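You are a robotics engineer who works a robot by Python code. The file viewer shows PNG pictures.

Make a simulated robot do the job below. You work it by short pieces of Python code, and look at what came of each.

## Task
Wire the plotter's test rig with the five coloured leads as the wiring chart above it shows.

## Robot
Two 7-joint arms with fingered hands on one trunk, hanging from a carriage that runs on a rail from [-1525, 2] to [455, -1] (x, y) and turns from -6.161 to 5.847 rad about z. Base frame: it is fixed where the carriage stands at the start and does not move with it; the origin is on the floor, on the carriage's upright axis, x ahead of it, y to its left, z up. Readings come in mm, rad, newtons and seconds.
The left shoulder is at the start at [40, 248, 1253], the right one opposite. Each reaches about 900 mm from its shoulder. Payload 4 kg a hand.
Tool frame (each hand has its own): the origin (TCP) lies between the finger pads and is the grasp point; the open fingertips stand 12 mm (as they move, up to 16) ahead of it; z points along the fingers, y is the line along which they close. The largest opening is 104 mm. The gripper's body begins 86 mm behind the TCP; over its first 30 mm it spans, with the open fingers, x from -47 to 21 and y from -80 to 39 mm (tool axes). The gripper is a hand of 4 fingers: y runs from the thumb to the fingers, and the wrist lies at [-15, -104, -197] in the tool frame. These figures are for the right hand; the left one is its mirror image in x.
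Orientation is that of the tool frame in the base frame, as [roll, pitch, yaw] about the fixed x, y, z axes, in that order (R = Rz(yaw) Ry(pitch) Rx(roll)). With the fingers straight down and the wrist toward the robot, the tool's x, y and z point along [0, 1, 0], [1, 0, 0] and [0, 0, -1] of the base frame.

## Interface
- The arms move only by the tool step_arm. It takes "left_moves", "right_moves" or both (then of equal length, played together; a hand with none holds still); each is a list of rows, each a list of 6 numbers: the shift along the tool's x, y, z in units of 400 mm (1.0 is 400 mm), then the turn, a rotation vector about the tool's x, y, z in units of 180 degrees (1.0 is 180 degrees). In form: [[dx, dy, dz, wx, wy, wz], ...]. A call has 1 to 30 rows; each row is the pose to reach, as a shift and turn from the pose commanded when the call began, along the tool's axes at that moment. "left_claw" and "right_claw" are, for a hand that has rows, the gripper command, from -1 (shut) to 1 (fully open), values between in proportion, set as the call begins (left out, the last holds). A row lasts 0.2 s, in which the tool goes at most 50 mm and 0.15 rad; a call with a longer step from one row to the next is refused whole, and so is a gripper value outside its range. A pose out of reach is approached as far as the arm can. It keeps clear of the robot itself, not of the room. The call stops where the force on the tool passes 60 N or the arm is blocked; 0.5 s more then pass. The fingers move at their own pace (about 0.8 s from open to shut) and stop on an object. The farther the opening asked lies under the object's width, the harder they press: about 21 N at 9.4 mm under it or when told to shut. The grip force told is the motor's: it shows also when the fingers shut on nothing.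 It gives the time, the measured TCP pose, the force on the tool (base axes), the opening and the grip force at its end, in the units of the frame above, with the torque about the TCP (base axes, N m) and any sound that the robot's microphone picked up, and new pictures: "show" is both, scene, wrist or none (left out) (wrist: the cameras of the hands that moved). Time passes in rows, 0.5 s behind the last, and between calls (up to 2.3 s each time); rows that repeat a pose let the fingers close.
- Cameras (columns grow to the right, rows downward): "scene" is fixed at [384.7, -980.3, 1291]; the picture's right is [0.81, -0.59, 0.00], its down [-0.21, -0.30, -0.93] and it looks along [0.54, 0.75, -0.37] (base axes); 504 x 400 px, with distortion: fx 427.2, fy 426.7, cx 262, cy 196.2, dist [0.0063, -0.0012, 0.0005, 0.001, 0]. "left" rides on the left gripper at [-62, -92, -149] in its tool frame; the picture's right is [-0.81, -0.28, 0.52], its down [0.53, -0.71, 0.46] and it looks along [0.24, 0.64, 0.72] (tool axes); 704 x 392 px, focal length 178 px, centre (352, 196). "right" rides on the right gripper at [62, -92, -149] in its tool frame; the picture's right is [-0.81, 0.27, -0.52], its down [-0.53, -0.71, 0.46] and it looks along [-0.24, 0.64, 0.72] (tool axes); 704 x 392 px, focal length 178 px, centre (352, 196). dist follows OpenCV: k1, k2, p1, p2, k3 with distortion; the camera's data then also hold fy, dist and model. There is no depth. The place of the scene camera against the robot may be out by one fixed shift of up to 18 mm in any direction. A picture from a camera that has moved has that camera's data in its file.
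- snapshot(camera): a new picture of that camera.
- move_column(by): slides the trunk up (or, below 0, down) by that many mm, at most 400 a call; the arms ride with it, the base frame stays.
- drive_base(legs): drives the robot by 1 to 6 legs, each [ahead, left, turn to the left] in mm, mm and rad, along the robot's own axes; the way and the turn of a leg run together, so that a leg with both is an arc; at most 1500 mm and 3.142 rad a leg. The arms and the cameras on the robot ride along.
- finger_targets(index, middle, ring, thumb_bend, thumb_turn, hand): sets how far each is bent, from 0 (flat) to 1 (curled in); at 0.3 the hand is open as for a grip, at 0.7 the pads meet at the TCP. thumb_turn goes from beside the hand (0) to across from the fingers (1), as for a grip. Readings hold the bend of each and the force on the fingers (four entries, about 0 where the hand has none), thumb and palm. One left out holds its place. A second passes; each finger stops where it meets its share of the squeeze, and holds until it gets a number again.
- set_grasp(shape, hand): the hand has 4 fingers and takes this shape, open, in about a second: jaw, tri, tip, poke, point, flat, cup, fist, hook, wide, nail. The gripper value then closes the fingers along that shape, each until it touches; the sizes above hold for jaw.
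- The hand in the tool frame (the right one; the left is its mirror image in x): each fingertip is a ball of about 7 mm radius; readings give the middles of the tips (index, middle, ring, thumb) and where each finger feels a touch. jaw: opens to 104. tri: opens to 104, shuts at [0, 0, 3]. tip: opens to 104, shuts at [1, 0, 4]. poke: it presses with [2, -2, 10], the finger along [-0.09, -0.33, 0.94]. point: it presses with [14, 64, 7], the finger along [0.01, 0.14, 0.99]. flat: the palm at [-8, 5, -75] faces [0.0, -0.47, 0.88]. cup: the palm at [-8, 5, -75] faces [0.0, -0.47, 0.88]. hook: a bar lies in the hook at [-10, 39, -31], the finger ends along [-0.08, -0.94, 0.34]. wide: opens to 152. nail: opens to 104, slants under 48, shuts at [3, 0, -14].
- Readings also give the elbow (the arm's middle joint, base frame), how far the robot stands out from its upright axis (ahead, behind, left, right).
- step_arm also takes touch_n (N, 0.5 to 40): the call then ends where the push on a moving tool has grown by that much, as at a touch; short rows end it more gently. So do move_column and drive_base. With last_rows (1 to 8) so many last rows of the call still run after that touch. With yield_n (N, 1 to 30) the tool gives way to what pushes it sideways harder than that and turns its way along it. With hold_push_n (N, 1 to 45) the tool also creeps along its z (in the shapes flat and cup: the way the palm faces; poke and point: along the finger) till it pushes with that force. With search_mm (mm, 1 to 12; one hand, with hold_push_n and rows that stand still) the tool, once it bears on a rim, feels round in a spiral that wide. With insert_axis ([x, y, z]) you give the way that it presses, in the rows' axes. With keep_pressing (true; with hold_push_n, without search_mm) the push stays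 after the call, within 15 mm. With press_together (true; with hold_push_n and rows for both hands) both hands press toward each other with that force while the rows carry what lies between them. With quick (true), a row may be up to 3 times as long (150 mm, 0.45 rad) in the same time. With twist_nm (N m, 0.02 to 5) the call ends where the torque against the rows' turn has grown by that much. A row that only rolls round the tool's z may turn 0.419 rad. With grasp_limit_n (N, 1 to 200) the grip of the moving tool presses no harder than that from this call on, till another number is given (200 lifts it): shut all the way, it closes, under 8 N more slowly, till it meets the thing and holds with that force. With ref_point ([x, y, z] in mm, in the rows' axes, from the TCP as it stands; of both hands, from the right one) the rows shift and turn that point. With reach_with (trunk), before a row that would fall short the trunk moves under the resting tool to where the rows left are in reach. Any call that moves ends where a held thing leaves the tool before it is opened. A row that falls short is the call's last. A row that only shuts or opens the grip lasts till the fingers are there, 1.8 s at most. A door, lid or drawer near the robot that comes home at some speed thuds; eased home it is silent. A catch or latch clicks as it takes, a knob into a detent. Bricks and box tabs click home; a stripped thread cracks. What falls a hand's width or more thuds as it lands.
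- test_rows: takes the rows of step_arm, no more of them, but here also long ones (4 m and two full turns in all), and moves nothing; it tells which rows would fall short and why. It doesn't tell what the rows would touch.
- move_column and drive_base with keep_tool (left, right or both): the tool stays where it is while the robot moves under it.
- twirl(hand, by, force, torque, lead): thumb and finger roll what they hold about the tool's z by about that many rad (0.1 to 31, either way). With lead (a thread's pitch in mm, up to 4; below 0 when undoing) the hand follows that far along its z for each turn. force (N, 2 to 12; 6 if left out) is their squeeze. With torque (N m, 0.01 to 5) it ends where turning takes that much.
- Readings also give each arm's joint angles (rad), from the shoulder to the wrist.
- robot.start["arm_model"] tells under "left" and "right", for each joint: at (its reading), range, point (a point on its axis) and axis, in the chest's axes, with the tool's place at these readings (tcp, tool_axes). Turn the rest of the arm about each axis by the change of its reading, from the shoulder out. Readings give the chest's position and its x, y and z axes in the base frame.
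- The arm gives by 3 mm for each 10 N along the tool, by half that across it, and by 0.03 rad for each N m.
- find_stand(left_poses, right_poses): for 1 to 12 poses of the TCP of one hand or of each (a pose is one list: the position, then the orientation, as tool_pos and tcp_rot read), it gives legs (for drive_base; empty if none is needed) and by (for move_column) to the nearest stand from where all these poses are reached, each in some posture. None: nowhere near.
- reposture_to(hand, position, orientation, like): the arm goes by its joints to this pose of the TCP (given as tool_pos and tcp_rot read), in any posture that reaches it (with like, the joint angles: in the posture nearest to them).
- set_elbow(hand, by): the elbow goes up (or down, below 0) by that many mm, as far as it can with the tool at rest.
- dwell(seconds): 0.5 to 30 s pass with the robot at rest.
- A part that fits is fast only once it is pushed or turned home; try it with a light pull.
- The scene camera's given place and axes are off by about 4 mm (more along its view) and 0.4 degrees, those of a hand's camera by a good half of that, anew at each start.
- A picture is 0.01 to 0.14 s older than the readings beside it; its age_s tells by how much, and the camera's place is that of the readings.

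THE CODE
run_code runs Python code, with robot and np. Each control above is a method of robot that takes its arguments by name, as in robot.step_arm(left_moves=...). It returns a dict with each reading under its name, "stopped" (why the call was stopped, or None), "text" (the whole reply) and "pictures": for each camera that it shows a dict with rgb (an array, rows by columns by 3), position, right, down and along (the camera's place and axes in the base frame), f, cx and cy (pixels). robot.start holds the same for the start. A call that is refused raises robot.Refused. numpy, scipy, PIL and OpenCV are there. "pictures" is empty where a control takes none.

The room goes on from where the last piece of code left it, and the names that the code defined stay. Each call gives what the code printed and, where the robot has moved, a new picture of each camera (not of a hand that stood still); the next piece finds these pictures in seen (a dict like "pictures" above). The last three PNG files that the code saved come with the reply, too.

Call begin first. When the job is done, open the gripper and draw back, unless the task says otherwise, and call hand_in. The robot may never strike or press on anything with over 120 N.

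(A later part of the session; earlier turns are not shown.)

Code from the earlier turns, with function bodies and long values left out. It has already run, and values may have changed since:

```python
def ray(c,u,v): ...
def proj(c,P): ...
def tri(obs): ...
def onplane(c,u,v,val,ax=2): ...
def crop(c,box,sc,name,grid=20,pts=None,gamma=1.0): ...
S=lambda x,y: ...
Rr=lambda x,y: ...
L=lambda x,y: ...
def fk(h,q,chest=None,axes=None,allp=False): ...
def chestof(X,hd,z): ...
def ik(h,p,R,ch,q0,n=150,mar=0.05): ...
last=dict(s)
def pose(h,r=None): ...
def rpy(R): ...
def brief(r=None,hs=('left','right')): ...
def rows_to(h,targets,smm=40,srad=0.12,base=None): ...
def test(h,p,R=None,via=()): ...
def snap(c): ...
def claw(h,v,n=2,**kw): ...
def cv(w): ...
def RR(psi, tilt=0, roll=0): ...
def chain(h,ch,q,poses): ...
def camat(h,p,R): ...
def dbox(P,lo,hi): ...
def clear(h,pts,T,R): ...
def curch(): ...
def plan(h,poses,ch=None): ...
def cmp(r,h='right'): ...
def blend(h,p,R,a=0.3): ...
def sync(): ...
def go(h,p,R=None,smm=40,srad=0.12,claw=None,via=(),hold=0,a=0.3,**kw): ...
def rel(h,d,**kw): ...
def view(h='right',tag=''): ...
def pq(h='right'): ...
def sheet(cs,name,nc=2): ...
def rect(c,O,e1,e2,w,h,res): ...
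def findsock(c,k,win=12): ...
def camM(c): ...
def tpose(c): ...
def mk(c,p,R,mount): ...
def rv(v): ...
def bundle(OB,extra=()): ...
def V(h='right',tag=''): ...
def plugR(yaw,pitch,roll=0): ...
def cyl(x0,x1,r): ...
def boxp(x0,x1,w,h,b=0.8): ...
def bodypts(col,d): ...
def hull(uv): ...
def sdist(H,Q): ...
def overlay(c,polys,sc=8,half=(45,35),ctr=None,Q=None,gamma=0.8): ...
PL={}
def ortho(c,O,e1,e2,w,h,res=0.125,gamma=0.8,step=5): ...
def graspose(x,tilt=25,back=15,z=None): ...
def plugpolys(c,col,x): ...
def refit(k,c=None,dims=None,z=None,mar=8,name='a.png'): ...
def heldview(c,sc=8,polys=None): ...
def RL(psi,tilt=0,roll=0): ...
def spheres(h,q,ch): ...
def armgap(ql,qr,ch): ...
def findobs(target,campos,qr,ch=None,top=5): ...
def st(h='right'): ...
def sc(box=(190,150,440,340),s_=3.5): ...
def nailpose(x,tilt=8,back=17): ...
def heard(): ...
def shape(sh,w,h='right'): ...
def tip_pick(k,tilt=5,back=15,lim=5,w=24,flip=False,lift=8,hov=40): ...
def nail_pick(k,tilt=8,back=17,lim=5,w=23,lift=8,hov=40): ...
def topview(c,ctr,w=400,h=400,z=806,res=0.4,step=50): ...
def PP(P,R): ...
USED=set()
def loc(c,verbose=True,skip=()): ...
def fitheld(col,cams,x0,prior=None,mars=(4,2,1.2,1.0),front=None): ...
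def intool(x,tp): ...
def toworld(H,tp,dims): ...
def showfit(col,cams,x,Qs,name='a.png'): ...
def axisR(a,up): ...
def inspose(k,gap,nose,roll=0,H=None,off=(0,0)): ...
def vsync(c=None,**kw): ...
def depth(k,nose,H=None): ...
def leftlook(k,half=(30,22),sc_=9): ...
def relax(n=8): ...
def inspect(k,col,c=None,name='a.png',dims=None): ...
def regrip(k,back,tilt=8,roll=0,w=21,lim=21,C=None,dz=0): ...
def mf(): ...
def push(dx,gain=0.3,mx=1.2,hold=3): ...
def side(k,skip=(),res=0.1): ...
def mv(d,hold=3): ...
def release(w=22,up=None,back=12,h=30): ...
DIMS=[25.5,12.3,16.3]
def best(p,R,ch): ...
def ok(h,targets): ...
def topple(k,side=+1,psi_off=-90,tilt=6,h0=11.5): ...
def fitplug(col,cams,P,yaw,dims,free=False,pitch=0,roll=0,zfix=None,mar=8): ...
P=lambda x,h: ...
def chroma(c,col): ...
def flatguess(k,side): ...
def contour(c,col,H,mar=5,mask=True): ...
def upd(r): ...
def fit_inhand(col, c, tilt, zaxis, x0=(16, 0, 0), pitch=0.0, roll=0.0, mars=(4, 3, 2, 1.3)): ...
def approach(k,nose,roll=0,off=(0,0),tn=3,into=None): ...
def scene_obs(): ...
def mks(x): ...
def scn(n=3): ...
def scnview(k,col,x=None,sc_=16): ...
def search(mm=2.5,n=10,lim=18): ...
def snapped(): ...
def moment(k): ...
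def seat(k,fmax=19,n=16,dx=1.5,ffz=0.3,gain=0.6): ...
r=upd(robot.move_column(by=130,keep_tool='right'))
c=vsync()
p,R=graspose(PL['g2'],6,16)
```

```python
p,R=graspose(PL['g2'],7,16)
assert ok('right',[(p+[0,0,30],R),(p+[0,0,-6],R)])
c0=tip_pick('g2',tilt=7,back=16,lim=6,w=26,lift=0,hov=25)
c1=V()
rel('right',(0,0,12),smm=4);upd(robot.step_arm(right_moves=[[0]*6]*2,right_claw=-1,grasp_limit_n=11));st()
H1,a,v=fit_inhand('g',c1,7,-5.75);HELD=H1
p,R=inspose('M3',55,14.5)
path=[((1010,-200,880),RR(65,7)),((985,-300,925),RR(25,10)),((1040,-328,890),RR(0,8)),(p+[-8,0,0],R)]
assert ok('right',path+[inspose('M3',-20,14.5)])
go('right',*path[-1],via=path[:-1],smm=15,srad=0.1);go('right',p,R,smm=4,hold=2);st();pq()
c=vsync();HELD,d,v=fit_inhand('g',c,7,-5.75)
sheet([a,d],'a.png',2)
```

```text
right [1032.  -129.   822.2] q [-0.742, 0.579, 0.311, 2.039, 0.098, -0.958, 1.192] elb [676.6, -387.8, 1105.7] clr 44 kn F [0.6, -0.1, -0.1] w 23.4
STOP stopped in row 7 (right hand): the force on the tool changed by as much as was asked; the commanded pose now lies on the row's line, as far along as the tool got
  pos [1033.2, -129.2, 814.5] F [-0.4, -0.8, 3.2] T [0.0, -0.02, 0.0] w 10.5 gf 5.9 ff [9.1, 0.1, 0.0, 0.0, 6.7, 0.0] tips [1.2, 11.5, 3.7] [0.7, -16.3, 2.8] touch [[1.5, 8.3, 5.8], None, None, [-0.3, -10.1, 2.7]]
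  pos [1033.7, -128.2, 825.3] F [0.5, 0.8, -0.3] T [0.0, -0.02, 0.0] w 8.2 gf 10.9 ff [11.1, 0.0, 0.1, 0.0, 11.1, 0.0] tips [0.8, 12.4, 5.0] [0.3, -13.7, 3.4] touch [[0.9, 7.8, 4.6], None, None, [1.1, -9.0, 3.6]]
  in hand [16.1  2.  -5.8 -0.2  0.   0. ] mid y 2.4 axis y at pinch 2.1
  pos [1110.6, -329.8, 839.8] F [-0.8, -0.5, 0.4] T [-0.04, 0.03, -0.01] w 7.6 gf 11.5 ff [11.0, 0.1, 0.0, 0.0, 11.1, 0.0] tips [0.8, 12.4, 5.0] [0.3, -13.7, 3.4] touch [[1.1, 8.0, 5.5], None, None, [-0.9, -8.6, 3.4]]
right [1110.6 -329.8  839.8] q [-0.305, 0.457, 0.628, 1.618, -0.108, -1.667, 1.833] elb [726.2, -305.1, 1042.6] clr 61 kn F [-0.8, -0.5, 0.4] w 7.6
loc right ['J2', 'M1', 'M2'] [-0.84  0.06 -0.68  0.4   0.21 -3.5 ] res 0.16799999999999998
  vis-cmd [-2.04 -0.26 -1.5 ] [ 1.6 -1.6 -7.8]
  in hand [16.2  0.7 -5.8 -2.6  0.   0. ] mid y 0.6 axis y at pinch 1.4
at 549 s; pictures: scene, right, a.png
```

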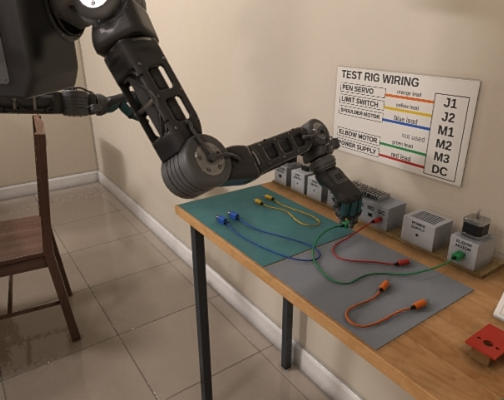

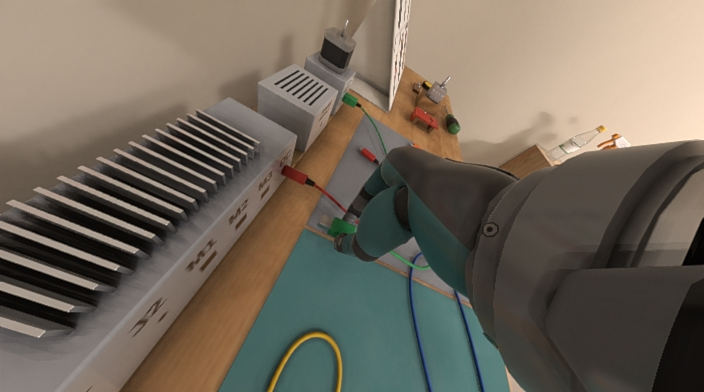

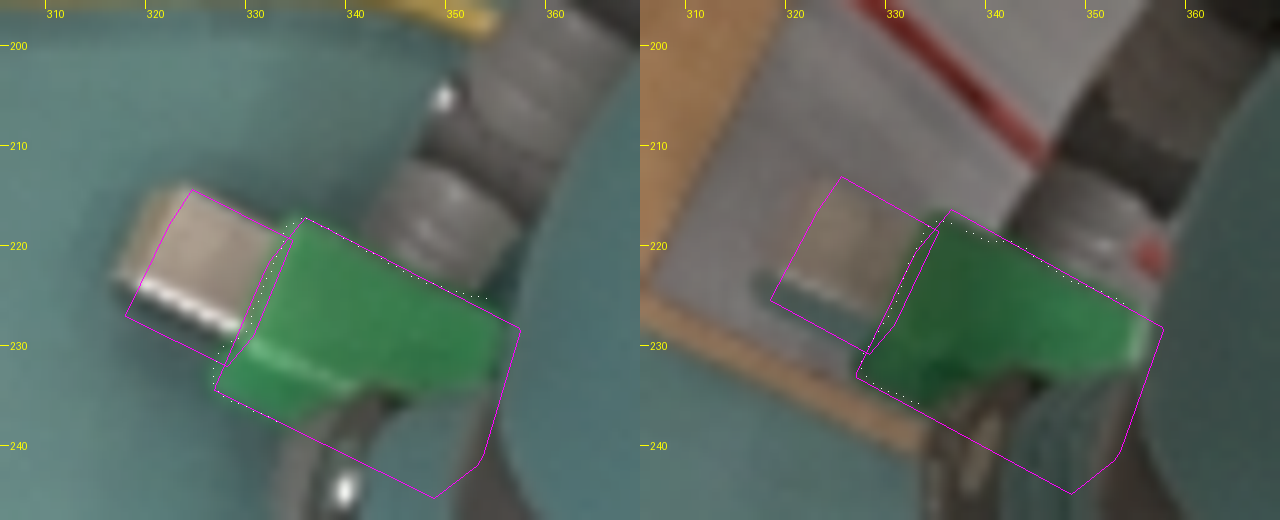

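```python
def mkheld(x,y,yaw,tilt,z=-5.75,pitch=0,roll=0):
    return intool(np.r_[x,y,z,yaw,pitch,roll],(np.zeros(3),RR(0,tilt)))
HELD=mkheld(16.8,1.1,-0.7,7)
go('right',*inspose('M3',42,14.5,off=(-0.6,0)),smm=4,hold=2,a=0);vsync()
approach('M3',14.5,off=(-0.6,0),tn=3.5,into=9)
```

```text
loc right [] [0. 0. 0. 0. 0. 0.] res None
  vis-cmd [0.01 0.23 0.95] [ 2.6 -0.2  1.5]
  tip rel socket [-2.4 -0.1 -0.4]
STOP stopped in row 11 (right hand): the force on the tool changed by as much as was asked; the commanded pose now lies on the row's line, as far along as the tool got
  pos [1170.7, -329.7, 841.0] F [-2.6, -0.2, -0.8] T [-0.02, 0.05, -0.01] w 9.8 gf 11.6 ff [11.8, 0.1, 0.1, 0.0, 11.5, 0.1] tips [0.8, 11.9, 4.2] [0.4, -14.8, 3.3] touch [[0.5, 8.4, 3.6], None, None, [-0.2, -8.8, 2.8]]
  tip rel socket [ 5.2 -0.7 -1.1]
at 556 s; pictures: scene, right, a.png
```

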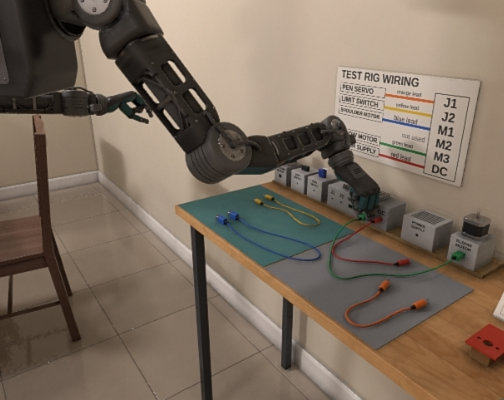

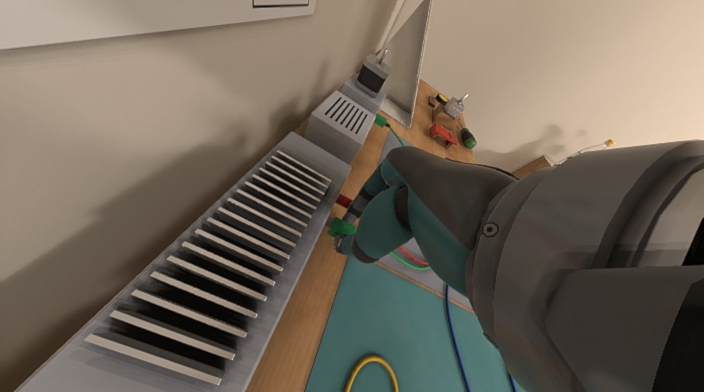

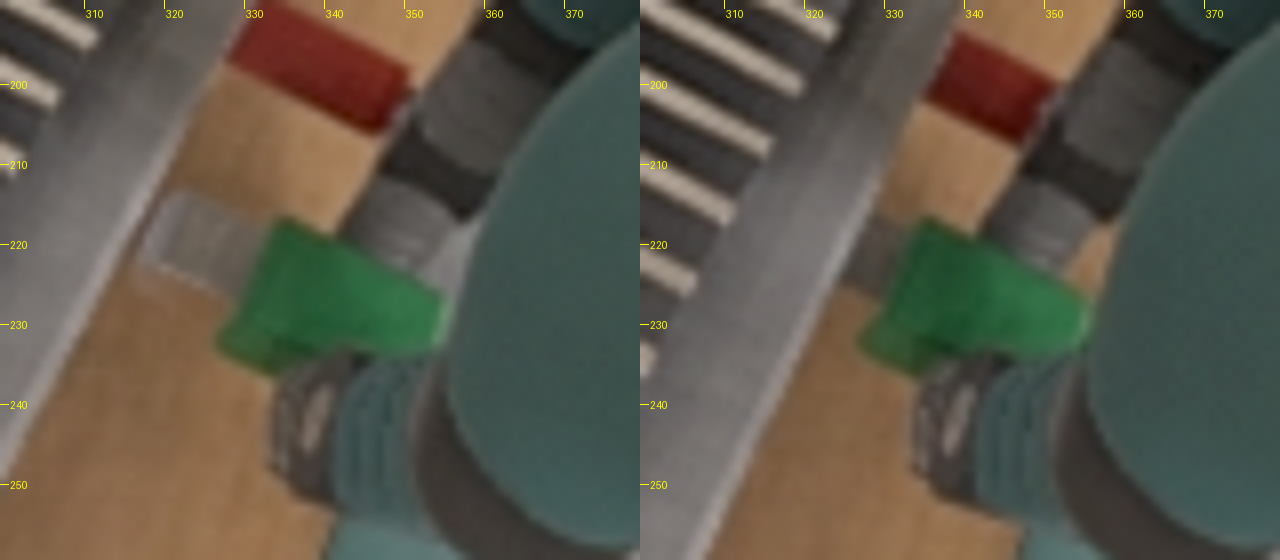

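```python
upd(robot.step_arm(right_moves=[[0]*6]*3))
ok_=seat('M3',fmax=14,n=14);print(ok_);st();depth('M3',14.5)
heldview(V()).save('a.png')
```

```text
M [21. 36.]  d [ 1.5 -0.3  0.2] F [-2.77 -0.41  0.11] T [-0.04, 0.0, 0.01] pinch [1171.9 -328.5  837.2] gf 20.7 
 M [-10.  16.]  d [ 1.5 -0.1 -0.1] F [-4.49 -0.85  0.88] T [-0.03, -0.04, 0.02] pinch [1171.8 -329.1  837. ] gf 20.9 
 M [-33.  34.]  d [ 1.5 -0.3  0. ] F [-5.83 -0.25  0.98] T [0.0, 0.0, 0.01] pinch [1173.1 -328.8  837.3] gf 21.0 
 M [2. 4.]  d [ 1.5 -0.   0.3] F [-3.85  0.54 -0.03] T [-0.01, 0.02, 0.01] pinch [1175.4 -328.1  837.9] gf 21.2 
 M [ -2. -12.]  d [1.5 0.1 0.3] F [-6.67  0.53  0.87] T [0.04, 0.02, 0.01] pinch [1175.8 -328.9  836.4] gf 20.7 
 M [ 13. -22.]  d [1.5 0.2 0.4] F [-7.78  0.06  1.09] T [0.01, -0.01, 0.03] pinch [1175.2 -328.9  836.7] gf 20.8 
 M [-17.   8.]  d [ 1.5 -0.1  0.1] F [-9.33 -0.53  1.07] T [-0.03, 0.01, 0.03] pinch [1176.8 -329.4  836.8] gf 20.9 
 M [-5. 20.]  d [ 1.5 -0.2  0.2] F [-11.26   0.21   1.3 ] T [-0.01, 0.04, 0.02] pinch [1177.3 -328.9  836.8] gf 21.5 
 M [ 24. -15.]  d [1.5 0.2 0.6] F [-12.87   1.1    1.61] T [-0.01, 0.04, 0.04] pinch [1177.1 -329.6  836.4] gf 21.1 
 M [ 31. -31.]  d [1.5 0.3 0.6] F [-14.69   0.24   2.02] T [-0.05, 0.07, -0.03] pinch [1177.5 -329.4  836.3] gf 21.0 
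 M [ 64. -82.]  d [0.  0.9 0.7] F [-10.08  -0.19  -0.32] T [-0.06, 0.07, 0.05] pinch [1181.4 -328.   838.6] gf 21.0 
  !! heard: snap
True
  pos [1180.0, -329.1, 841.8] F [-9.7, -0.5, 0.3] T [-0.06, 0.07, 0.05] w 8.3 gf 21.0 ff [19.7, 0.0, 0.0, 0.0, 19.6, 0.0] tips [0.9, 11.2, 3.6] [1.2, -13.4, 3.1] touch [[1.0, 8.2, 4.0], None, None, [1.3, -8.5, 3.6]]
  !! heard: snap
  tip rel socket [14.5 -0.2 -0.5]
at 569 s; pictures: scene, right, a.png
```

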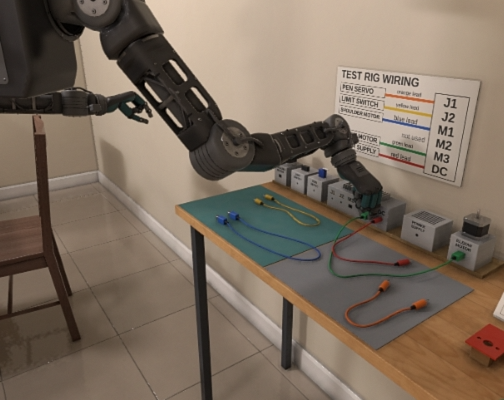

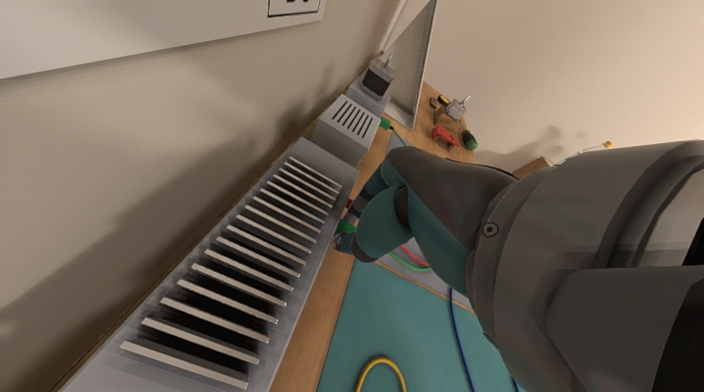

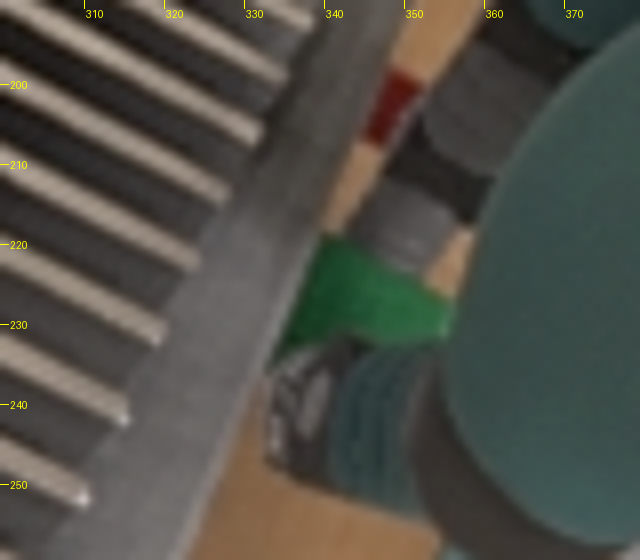

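```python
def release(w=22,up=None,back=12,h=30):
    for i in range(6):
        f=mf()
        if f[0]>-2.0: break
        dx=max(-4,f[0]*0.5);mv((dx,f[1]*0.4,f[2]*0.4+0.3*dx),hold=2)
    claw('right',cv(w),3);st();sync()
    up=np.array([0,0,1.]) if up is None else np.array(up)
    rel('right',up*h+[-back,0,0],smm=6);heard()
mv((1.5,0,0.3));release(w=20)
go('right',(1125,-345,885),RR(0,8),hold=1);st()
USED.add('M3');c=inspect('M3','g',name='a.png');inspect('DC','r',c,name='b.png');
```

```text
d [1.5 0.  0.3] F [-11.33  -0.28   0.  ] T [-0.03, 0.06, 0.02] pinch [1181.7 -328.1  838.4] gf 20.3 
  d [-4.  -0.1 -1.2] F [-7.5   0.19 -0.56] T [-0.01, 0.03, 0.0] pinch [1181.4 -328.2  838.4] gf 21.2 
  d [-3.8  0.1 -1.3] F [-1.69 -1.56 -1.19] T [0.0, 0.02, 0.06] pinch [1181.4 -326.2  838. ] gf 20.8 
  pos [1181.0, -327.9, 843.0] F [-0.6, 0.1, 0.2] T [-0.01, 0.02, -0.04] w 19.6 gf 0.1 ff [0.0, 0.0, 0.0, 0.0, 0.0, 0.0] tips [1.0, 17.3, 3.6] [0.0, -18.5, 3.2] touch [[1.4, 7.3, 4.0], None, None, [1.7, -8.1, 3.5]]
  pos [1123.4, -345.8, 884.2] F [-0.1, 0.6, -0.7] T [0.0, 0.01, -0.01] w 19.6 gf 0.2 ff [0.1, 0.0, 0.0, 0.1, 0.1, 0.0] tips [1.0, 17.3, 3.6] [0.0, -18.5, 3.2] touch [[1.4, 7.3, 4.0], None, None, [1.7, -8.1, 3.5]]
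loc right ['J2'] [-0.38  0.12 -0.04  0.    0.09  0.22] res 0.0
loc right [] [0. 0. 0. 0. 0. 0.] res None
at 577 s; pictures: scene, right, a.png, b.png
```

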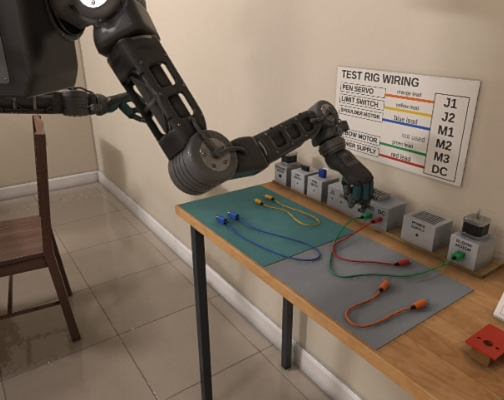

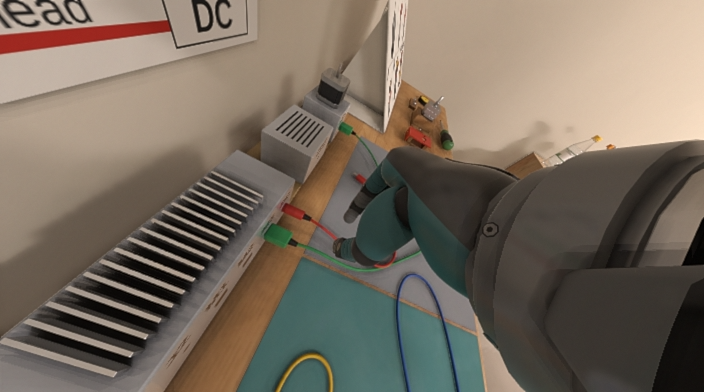

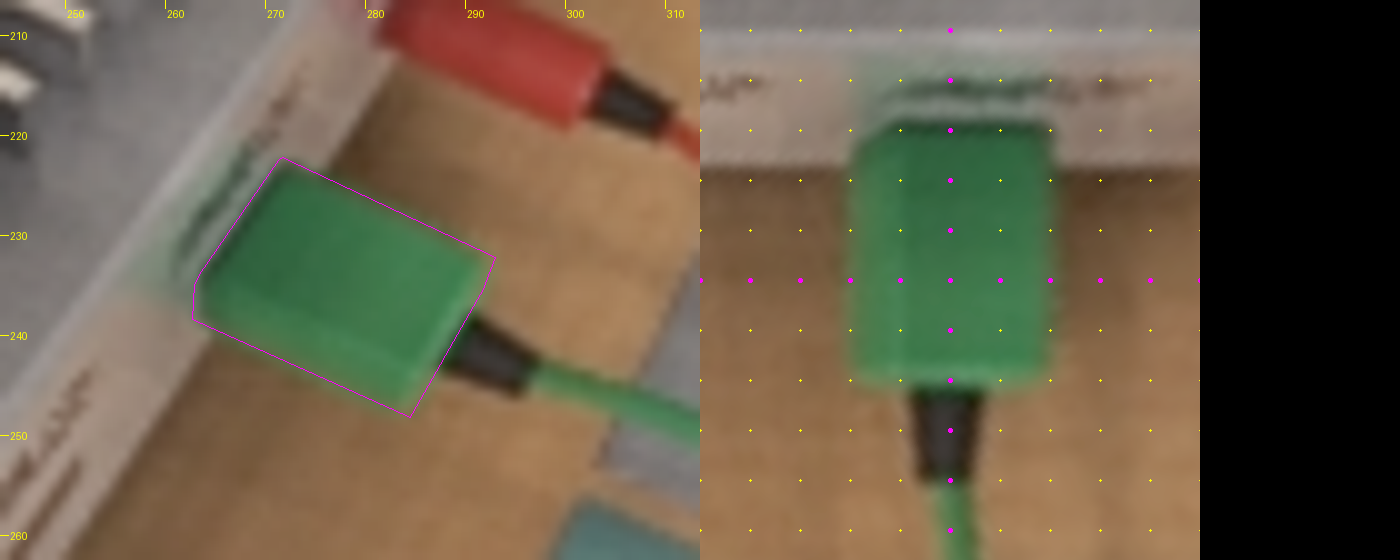

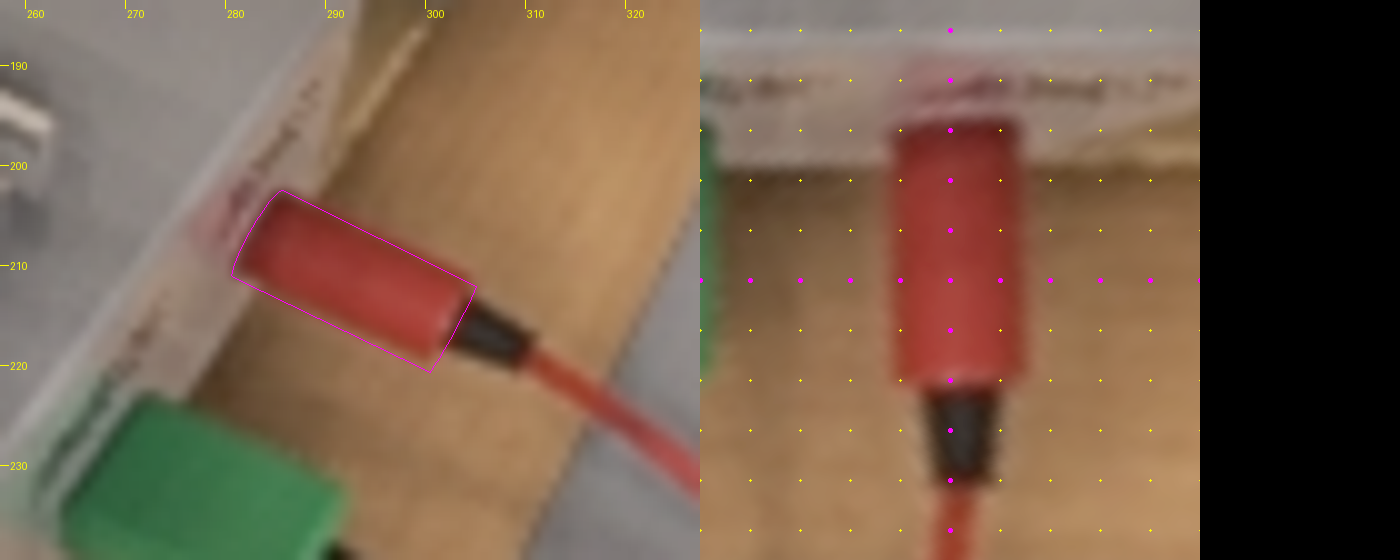

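```python
import inspect as _ins
print(st() if callable(st) else None)
print({k:np.round(v[:6],1).tolist() if hasattr(v,'__len__') else v for k,v in PL.items()})
names=['RR','go','rel','ok','refit','graspose','tip_pick','nailpose','nail_pick','PP','topple','flatguess','fit_inhand','mkheld','inspose','approach','depth','search','seat','mv','regrip','release','inspect','topview','vsync','V','shape','claw','cv','sc','scnview','heldview','sheet','overlay','crop']
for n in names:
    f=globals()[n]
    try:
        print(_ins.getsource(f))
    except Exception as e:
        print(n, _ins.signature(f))
```

```text
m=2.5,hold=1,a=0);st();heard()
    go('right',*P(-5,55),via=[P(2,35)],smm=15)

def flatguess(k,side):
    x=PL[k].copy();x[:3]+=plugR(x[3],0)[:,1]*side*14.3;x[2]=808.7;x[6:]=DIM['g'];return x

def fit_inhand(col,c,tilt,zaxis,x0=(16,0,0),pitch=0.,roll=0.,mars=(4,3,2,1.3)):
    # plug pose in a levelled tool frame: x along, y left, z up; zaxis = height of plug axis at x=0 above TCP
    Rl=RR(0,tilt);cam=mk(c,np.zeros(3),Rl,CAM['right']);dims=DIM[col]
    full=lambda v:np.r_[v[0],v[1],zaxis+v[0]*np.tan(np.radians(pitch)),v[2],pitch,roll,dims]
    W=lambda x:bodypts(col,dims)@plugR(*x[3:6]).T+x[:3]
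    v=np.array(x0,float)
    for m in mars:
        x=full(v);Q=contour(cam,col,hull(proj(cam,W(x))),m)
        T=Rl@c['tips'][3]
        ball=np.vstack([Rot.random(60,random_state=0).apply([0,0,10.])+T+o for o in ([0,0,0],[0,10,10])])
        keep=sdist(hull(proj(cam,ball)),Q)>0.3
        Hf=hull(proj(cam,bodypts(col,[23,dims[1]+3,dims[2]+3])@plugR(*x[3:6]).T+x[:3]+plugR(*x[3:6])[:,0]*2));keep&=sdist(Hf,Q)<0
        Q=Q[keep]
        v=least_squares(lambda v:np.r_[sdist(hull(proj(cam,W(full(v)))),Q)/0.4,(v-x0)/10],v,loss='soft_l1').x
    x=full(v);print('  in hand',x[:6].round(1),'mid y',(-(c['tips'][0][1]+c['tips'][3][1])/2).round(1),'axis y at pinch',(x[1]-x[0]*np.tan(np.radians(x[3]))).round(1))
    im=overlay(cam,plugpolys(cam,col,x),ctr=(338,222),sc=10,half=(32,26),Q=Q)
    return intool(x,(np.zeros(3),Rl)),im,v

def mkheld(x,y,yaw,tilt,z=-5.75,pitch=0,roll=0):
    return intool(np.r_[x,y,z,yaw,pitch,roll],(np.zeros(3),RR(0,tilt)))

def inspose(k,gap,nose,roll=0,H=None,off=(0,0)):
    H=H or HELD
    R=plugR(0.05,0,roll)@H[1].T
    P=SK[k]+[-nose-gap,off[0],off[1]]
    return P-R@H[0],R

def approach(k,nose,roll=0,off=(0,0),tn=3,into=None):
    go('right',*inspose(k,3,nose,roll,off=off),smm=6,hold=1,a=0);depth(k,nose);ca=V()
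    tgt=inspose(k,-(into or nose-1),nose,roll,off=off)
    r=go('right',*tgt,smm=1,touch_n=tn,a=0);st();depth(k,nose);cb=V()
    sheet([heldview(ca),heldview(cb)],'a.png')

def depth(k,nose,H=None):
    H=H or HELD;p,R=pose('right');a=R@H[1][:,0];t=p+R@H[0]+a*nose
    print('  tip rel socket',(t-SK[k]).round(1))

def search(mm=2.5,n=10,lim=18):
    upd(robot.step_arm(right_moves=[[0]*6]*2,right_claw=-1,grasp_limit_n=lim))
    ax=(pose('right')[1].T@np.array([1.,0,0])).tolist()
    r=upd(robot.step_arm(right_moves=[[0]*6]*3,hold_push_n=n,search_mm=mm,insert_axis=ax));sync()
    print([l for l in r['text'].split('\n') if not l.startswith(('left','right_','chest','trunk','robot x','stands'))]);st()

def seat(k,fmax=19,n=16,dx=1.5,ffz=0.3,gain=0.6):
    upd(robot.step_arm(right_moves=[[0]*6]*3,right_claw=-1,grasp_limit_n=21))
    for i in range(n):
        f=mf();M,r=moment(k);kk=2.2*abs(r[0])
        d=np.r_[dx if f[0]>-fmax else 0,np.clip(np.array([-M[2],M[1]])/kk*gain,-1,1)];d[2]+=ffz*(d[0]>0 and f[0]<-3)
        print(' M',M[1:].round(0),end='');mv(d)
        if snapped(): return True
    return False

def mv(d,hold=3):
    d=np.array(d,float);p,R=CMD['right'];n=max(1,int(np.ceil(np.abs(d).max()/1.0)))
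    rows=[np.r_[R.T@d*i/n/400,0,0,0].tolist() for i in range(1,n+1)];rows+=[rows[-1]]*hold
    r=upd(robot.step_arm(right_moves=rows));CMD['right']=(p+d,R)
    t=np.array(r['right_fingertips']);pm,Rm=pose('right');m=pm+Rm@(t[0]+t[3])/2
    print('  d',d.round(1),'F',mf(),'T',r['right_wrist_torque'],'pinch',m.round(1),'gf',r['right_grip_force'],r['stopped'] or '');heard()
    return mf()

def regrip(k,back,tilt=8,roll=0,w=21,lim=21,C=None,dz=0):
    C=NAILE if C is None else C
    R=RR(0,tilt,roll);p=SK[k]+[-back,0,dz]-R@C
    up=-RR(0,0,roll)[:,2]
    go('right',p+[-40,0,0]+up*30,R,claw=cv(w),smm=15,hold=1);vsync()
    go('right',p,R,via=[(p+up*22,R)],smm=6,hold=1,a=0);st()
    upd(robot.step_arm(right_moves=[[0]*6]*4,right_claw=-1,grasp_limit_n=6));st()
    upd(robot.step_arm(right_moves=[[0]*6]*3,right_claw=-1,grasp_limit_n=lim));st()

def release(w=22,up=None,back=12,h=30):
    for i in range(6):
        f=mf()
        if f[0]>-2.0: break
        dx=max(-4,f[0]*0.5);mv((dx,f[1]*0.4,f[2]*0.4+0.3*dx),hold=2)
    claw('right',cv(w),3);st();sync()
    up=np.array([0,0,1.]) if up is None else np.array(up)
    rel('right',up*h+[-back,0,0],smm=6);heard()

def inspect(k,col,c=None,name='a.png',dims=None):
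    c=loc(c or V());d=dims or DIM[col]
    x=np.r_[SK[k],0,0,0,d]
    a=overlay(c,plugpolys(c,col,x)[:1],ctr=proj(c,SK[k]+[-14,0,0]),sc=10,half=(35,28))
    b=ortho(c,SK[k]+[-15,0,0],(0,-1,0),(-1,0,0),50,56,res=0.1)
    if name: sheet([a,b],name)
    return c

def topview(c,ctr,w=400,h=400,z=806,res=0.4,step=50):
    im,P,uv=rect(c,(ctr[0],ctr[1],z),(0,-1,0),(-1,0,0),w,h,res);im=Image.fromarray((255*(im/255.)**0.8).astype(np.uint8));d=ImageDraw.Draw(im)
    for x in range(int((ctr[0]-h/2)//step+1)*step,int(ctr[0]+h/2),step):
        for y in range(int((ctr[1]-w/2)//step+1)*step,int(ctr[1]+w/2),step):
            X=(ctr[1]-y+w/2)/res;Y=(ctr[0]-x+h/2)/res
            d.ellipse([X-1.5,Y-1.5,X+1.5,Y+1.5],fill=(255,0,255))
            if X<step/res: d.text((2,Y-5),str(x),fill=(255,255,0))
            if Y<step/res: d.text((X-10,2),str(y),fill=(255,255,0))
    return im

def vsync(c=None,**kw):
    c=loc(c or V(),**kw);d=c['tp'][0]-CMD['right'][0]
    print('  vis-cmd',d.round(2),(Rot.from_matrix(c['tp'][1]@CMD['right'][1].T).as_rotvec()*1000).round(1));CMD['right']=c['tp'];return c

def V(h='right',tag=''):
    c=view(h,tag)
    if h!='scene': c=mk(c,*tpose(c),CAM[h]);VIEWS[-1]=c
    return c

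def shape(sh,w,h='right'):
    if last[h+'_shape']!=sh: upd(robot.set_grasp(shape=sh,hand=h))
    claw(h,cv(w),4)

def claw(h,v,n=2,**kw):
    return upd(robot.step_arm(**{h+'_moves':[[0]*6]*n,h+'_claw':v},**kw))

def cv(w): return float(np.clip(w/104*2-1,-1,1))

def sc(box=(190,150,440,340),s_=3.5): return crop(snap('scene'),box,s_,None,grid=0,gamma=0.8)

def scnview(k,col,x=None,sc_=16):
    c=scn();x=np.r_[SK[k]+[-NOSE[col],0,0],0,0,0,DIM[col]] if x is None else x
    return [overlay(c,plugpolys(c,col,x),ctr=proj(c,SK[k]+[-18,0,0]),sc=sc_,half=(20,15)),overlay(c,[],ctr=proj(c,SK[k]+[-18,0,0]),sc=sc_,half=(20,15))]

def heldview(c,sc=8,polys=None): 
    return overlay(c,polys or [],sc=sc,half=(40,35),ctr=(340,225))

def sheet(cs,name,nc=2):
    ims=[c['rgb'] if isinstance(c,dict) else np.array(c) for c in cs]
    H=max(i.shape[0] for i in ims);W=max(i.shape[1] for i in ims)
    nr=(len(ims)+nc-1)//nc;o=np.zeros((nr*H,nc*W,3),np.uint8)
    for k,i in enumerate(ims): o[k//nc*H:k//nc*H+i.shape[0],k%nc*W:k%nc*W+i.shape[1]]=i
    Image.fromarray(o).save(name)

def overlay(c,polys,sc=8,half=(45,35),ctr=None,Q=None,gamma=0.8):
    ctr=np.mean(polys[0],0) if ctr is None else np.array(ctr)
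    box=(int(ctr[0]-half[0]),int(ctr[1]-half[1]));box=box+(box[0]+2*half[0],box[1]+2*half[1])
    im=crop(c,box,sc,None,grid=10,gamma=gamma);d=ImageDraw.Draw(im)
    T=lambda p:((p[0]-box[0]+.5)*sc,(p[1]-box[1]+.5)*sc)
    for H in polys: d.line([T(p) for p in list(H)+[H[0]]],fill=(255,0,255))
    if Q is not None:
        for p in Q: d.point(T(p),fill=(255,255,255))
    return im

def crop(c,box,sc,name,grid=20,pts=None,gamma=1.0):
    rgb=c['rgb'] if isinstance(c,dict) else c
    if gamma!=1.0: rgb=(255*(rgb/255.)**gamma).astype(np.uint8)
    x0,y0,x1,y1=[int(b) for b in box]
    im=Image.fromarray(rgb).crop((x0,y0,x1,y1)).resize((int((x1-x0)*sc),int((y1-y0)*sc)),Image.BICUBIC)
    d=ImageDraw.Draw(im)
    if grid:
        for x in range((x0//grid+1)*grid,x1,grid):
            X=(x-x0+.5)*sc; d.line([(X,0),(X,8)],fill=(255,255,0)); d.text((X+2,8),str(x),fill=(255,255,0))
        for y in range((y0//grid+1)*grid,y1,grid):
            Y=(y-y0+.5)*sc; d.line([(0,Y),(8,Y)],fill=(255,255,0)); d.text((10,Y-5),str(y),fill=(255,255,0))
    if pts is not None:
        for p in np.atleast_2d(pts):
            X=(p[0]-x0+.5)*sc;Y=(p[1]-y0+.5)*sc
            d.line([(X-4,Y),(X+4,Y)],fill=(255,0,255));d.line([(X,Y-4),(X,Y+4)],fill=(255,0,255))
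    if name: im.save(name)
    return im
at 577 s; pictures: none, as the robot has not moved
```

```python
st()
print({k:np.round(v[:6],1).tolist() if hasattr(v,'__len__') else v for k,v in PL.items()})
```

```text
pos [1123.4, -345.8, 884.2] F [-0.1, 0.6, -0.7] T [0.0, 0.01, -0.01] w 19.6 gf 0.2 ff [0.1, 0.0, 0.0, 0.1, 0.1, 0.0] tips [1.0, 17.3, 3.6] [0.0, -18.5, 3.2] touch [[1.4, 7.3, 4.0], None, None, [1.7, -8.1, 3.5]]
{'y1': [1096.6, -17.4, 808.6, 98.7, 2.0, -0.0], 'y2': [1056.8, -22.4, 807.8, 98.4, 0.1, -0.0], 'g1': [1117.3, -590.4, 808.6, -48.6, 0.0, 0.0], 'g2': [1034.9, -114.0, 808.6, 83.1, 0.0, 0.0], 'b1': [938.8, -73.3, 809.1, 97.5, -3.2, -0.2], 'b2': [899.0, -78.6, 808.1, 97.9, -4.4, 0.2], 'r1': [1066.2, -398.0, 809.5, -37.6, -0.3, -0.0], 'r2': [1035.6, -428.0, 810.4, -39.8, -2.4, 0.0], 'o1': [1024.4, -524.3, 808.7, 15.7, 0.3, 0.0], 'o2': [1021.5, -611.9, 809.4, -1.8, -0.0, -0.0], 'rA': [968.7, -451.9, 808.7, 192.5, 0.0, 0.0]}
at 577 s; pictures: none, as the robot has not moved
```

```python
p=np.array([1030,-170,1010.]);R=RR(20,5)
print(ok('right',[(p,R)]))
go('right',p,R,smm=30,hold=1);c=vsync()
topview(c,(1030,-200),w=700,h=380,res=0.5).save('a.png')
sc().save('b.png')
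pq()
```

```text
True
loc right ['SH', 'LS', 'PS'] [-0.85  0.33 -0.11  0.22  0.55 -0.03] res 0.096
  vis-cmd [-2.93 -0.35 -0.59] [ 2.2  0.6 -1.1]
right [1027.  -170.6 1008.7] q [-0.026, 0.023, 0.583, 2.3, -0.663, -2.007, 1.087] elb [684.4, -151.5, 998.0] clr 176 elb F [0.4, 0.2, 0.3] w 19.6
at 580 s; pictures: scene, right, a.png, b.png
```

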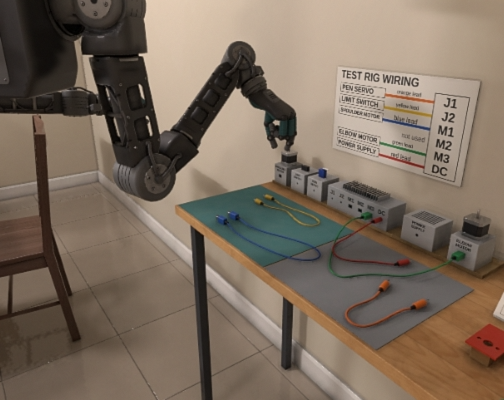

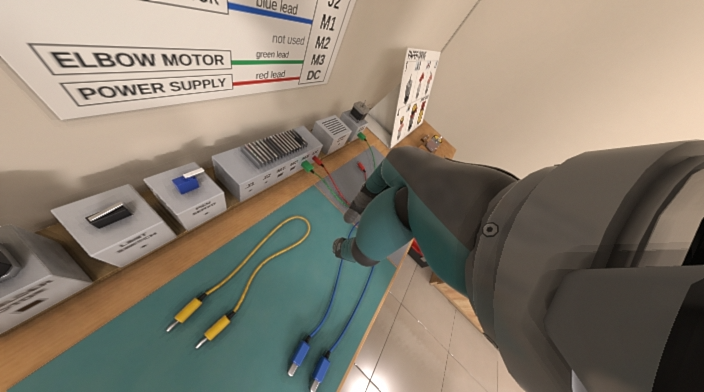

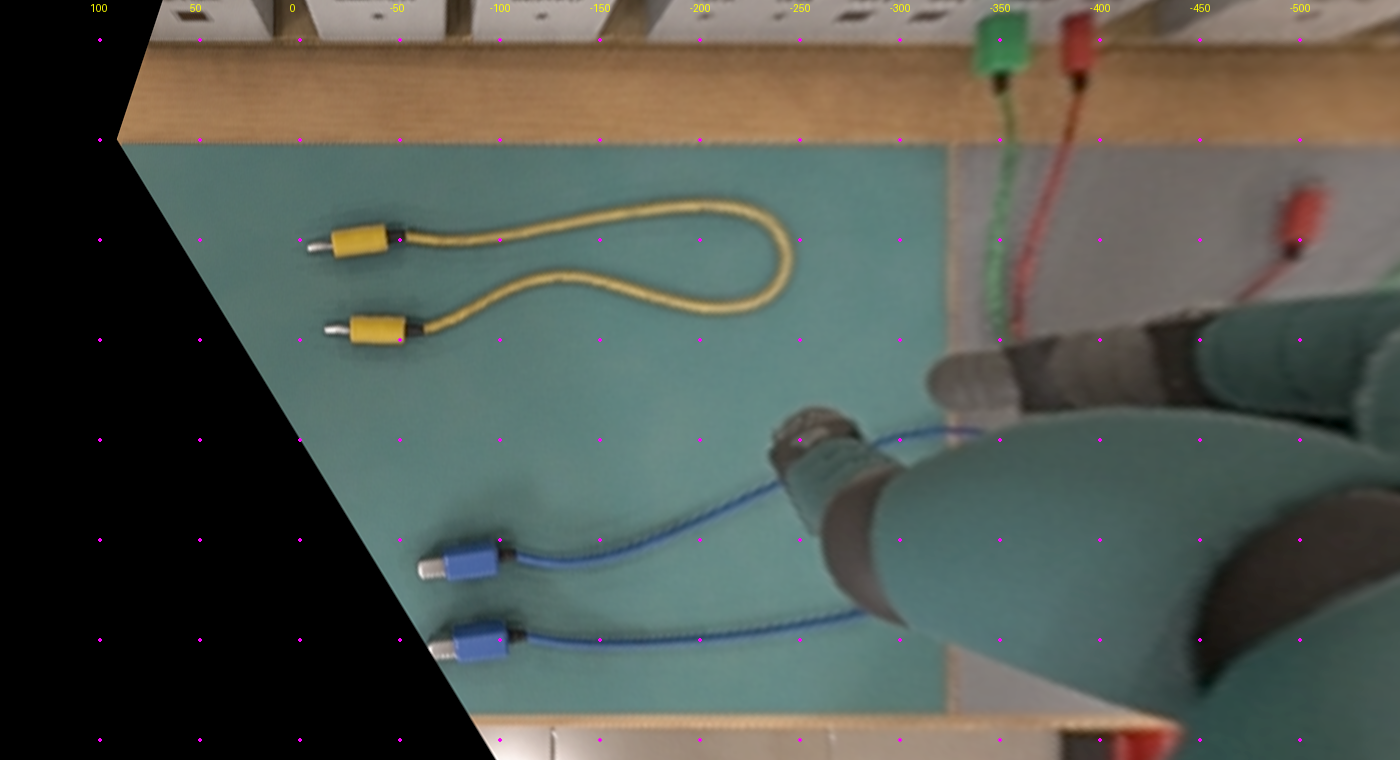

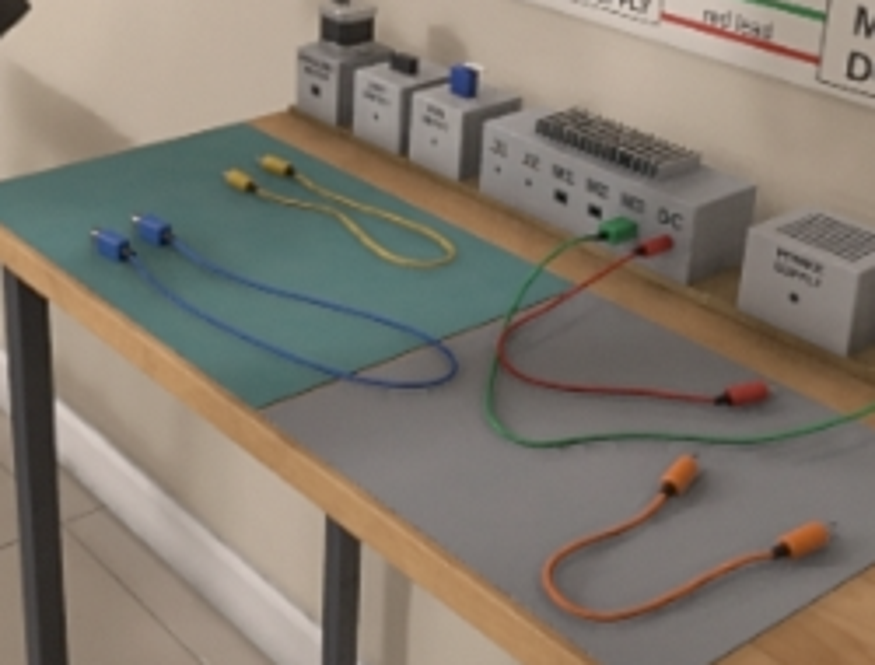

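```python
p=np.array([930,-130,880.]);R=RR(25,6)
print(ok('right',[(p,R)]))
go('right',p,R,smm=30,hold=1,claw=cv(7));pq();c=V()
try:
    c2=vsync(c)
except Exception as e: print('noloc',e)
refit('b1',c,dims=DIMS,z=810.6,name='a.png');refit('b2',c,dims=DIMS,z=810.6,name='b.png')
```

```text
True
right [ 932.3 -132.8  879.9] q [-0.515, -0.005, 0.253, 2.302, -0.545, -1.766, 1.625] elb [565.0, -246.9, 1025.2] clr 102 kn F [-0.2, 0.0, -0.4] w 8.4
loc right ['LS', 'PS', 'J1', 'J2', 'M1', 'M2'] [ 0.74  0.09  0.02  2.07 -0.12 -0.8 ] res 0.048
  vis-cmd [ 0.91 -1.51 -0.29] [ 2.7 -0.6 -3.2]
b1 [939.  -74.5 810.6  97.5   0.    0.   25.5  12.3  16.3] 0.87 moved [ 0.2 -1.1  1.5 -0. ]
b2 [898.9 -78.9 810.6  96.7   0.    0.   25.5  12.3  16.3] 0.56 moved [-0.1 -0.4  2.5 -1.2]
at 581 s; pictures: scene, right, a.png, b.png
```

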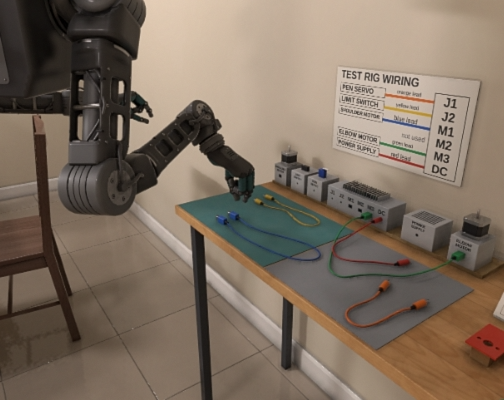

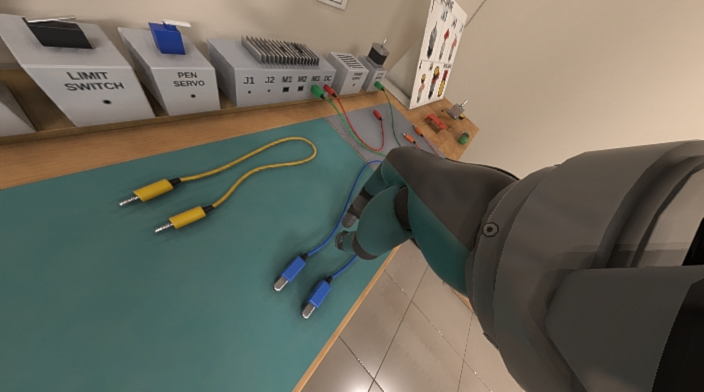

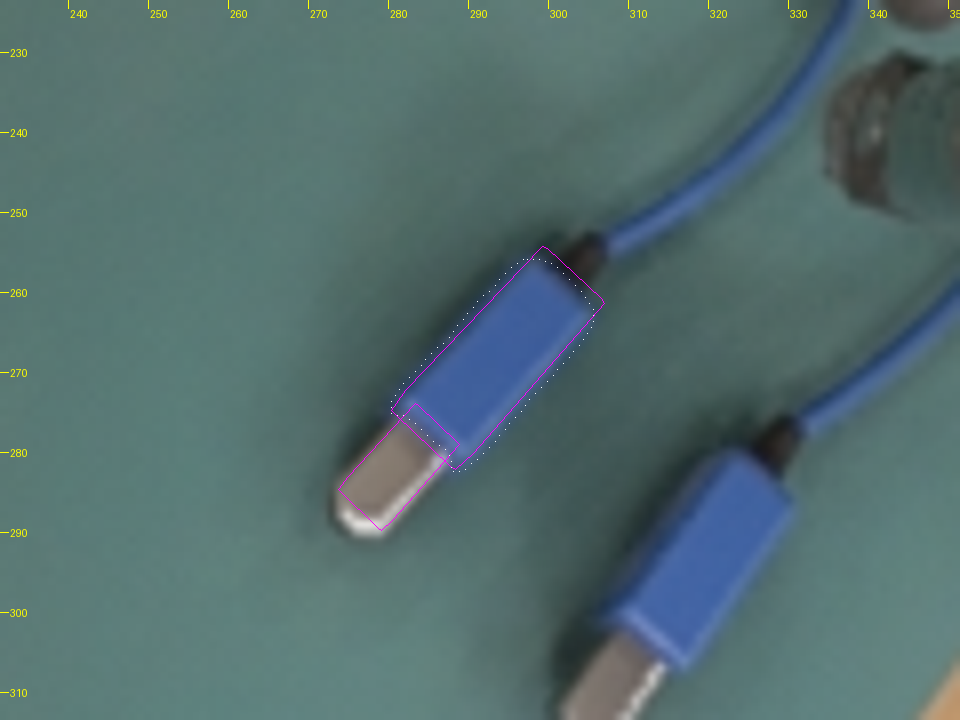

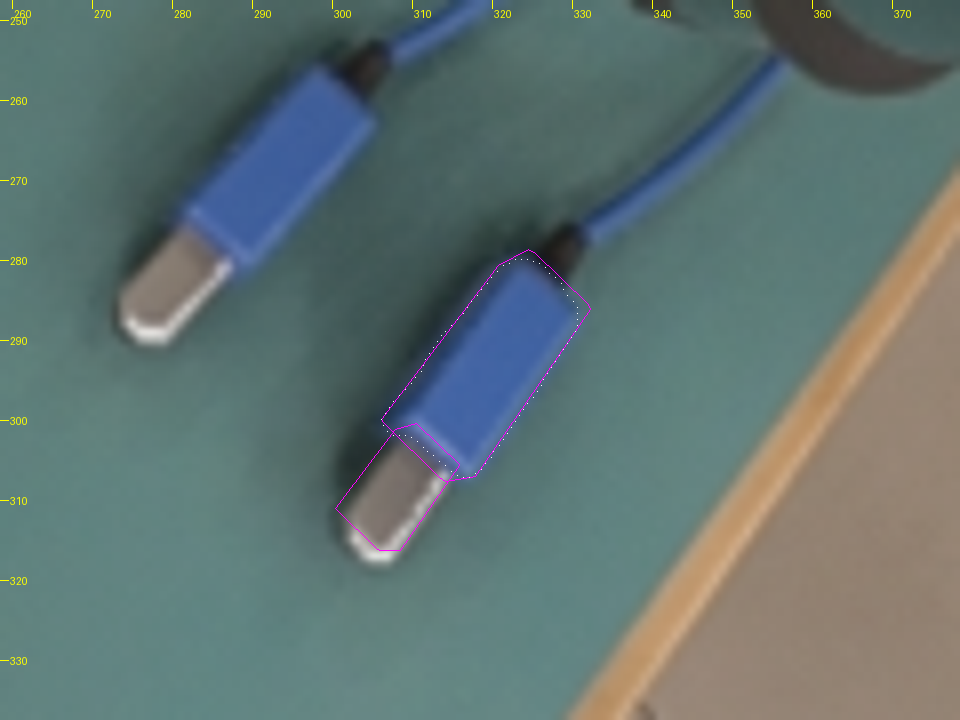

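```python
print(last['right_fingertips'])
x=flatguess('b1',-1);p,R=graspose(x,7,16)
print(ok('right',[(p+[0,0,40],R),(p,R)]))
topple('b1',side=-1,psi_off=-90,tilt=6)
PL['b1']=flatguess('b1',-1)
c=V();overlay(c,plugpolys(c,'b',PL['b1']),half=(70,55),sc=6).save('a.png')
```

```text
[[1.5, 9.1, 4.5], [-8.6, -3.9, -46.5], [-24.4, -7.7, -56.3], [0.6, -10.7, 2.5]]
True
right [923.8 -89.1 829.1] q [-0.353, -0.016, 0.14, 2.058, -0.607, -1.916, 1.972] elb [597.8, -204.2, 1007.0] clr 52 kn F [0.3, 0.7, -0.5] w 8.4
  pos [923.4, -85.9, 818.2] F [0.9, -0.4, -0.5] T [0.0, -0.02, -0.02] w 8.4 gf 0.0 ff [0.0, 0.0, 0.0, 0.0, 0.0, 0.0] tips [1.5, 9.1, 4.5] [0.6, -10.7, 2.5] touch [[1.4, 7.3, 4.0], None, None, [1.7, -8.1, 3.5]]
  pos [948.7, -83.2, 828.5] F [0.1, -1.0, 0.2] T [-0.05, 0.02, 0.03] w 8.4 gf 0.0 ff [0.0, 0.0, 0.0, 0.0, 0.1, 0.1] tips [1.5, 9.1, 4.5] [0.6, -10.7, 2.5] touch [[1.4, 7.3, 4.0], None, None, [1.7, -8.1, 3.5]]
at 589 s; pictures: scene, right, a.png
```

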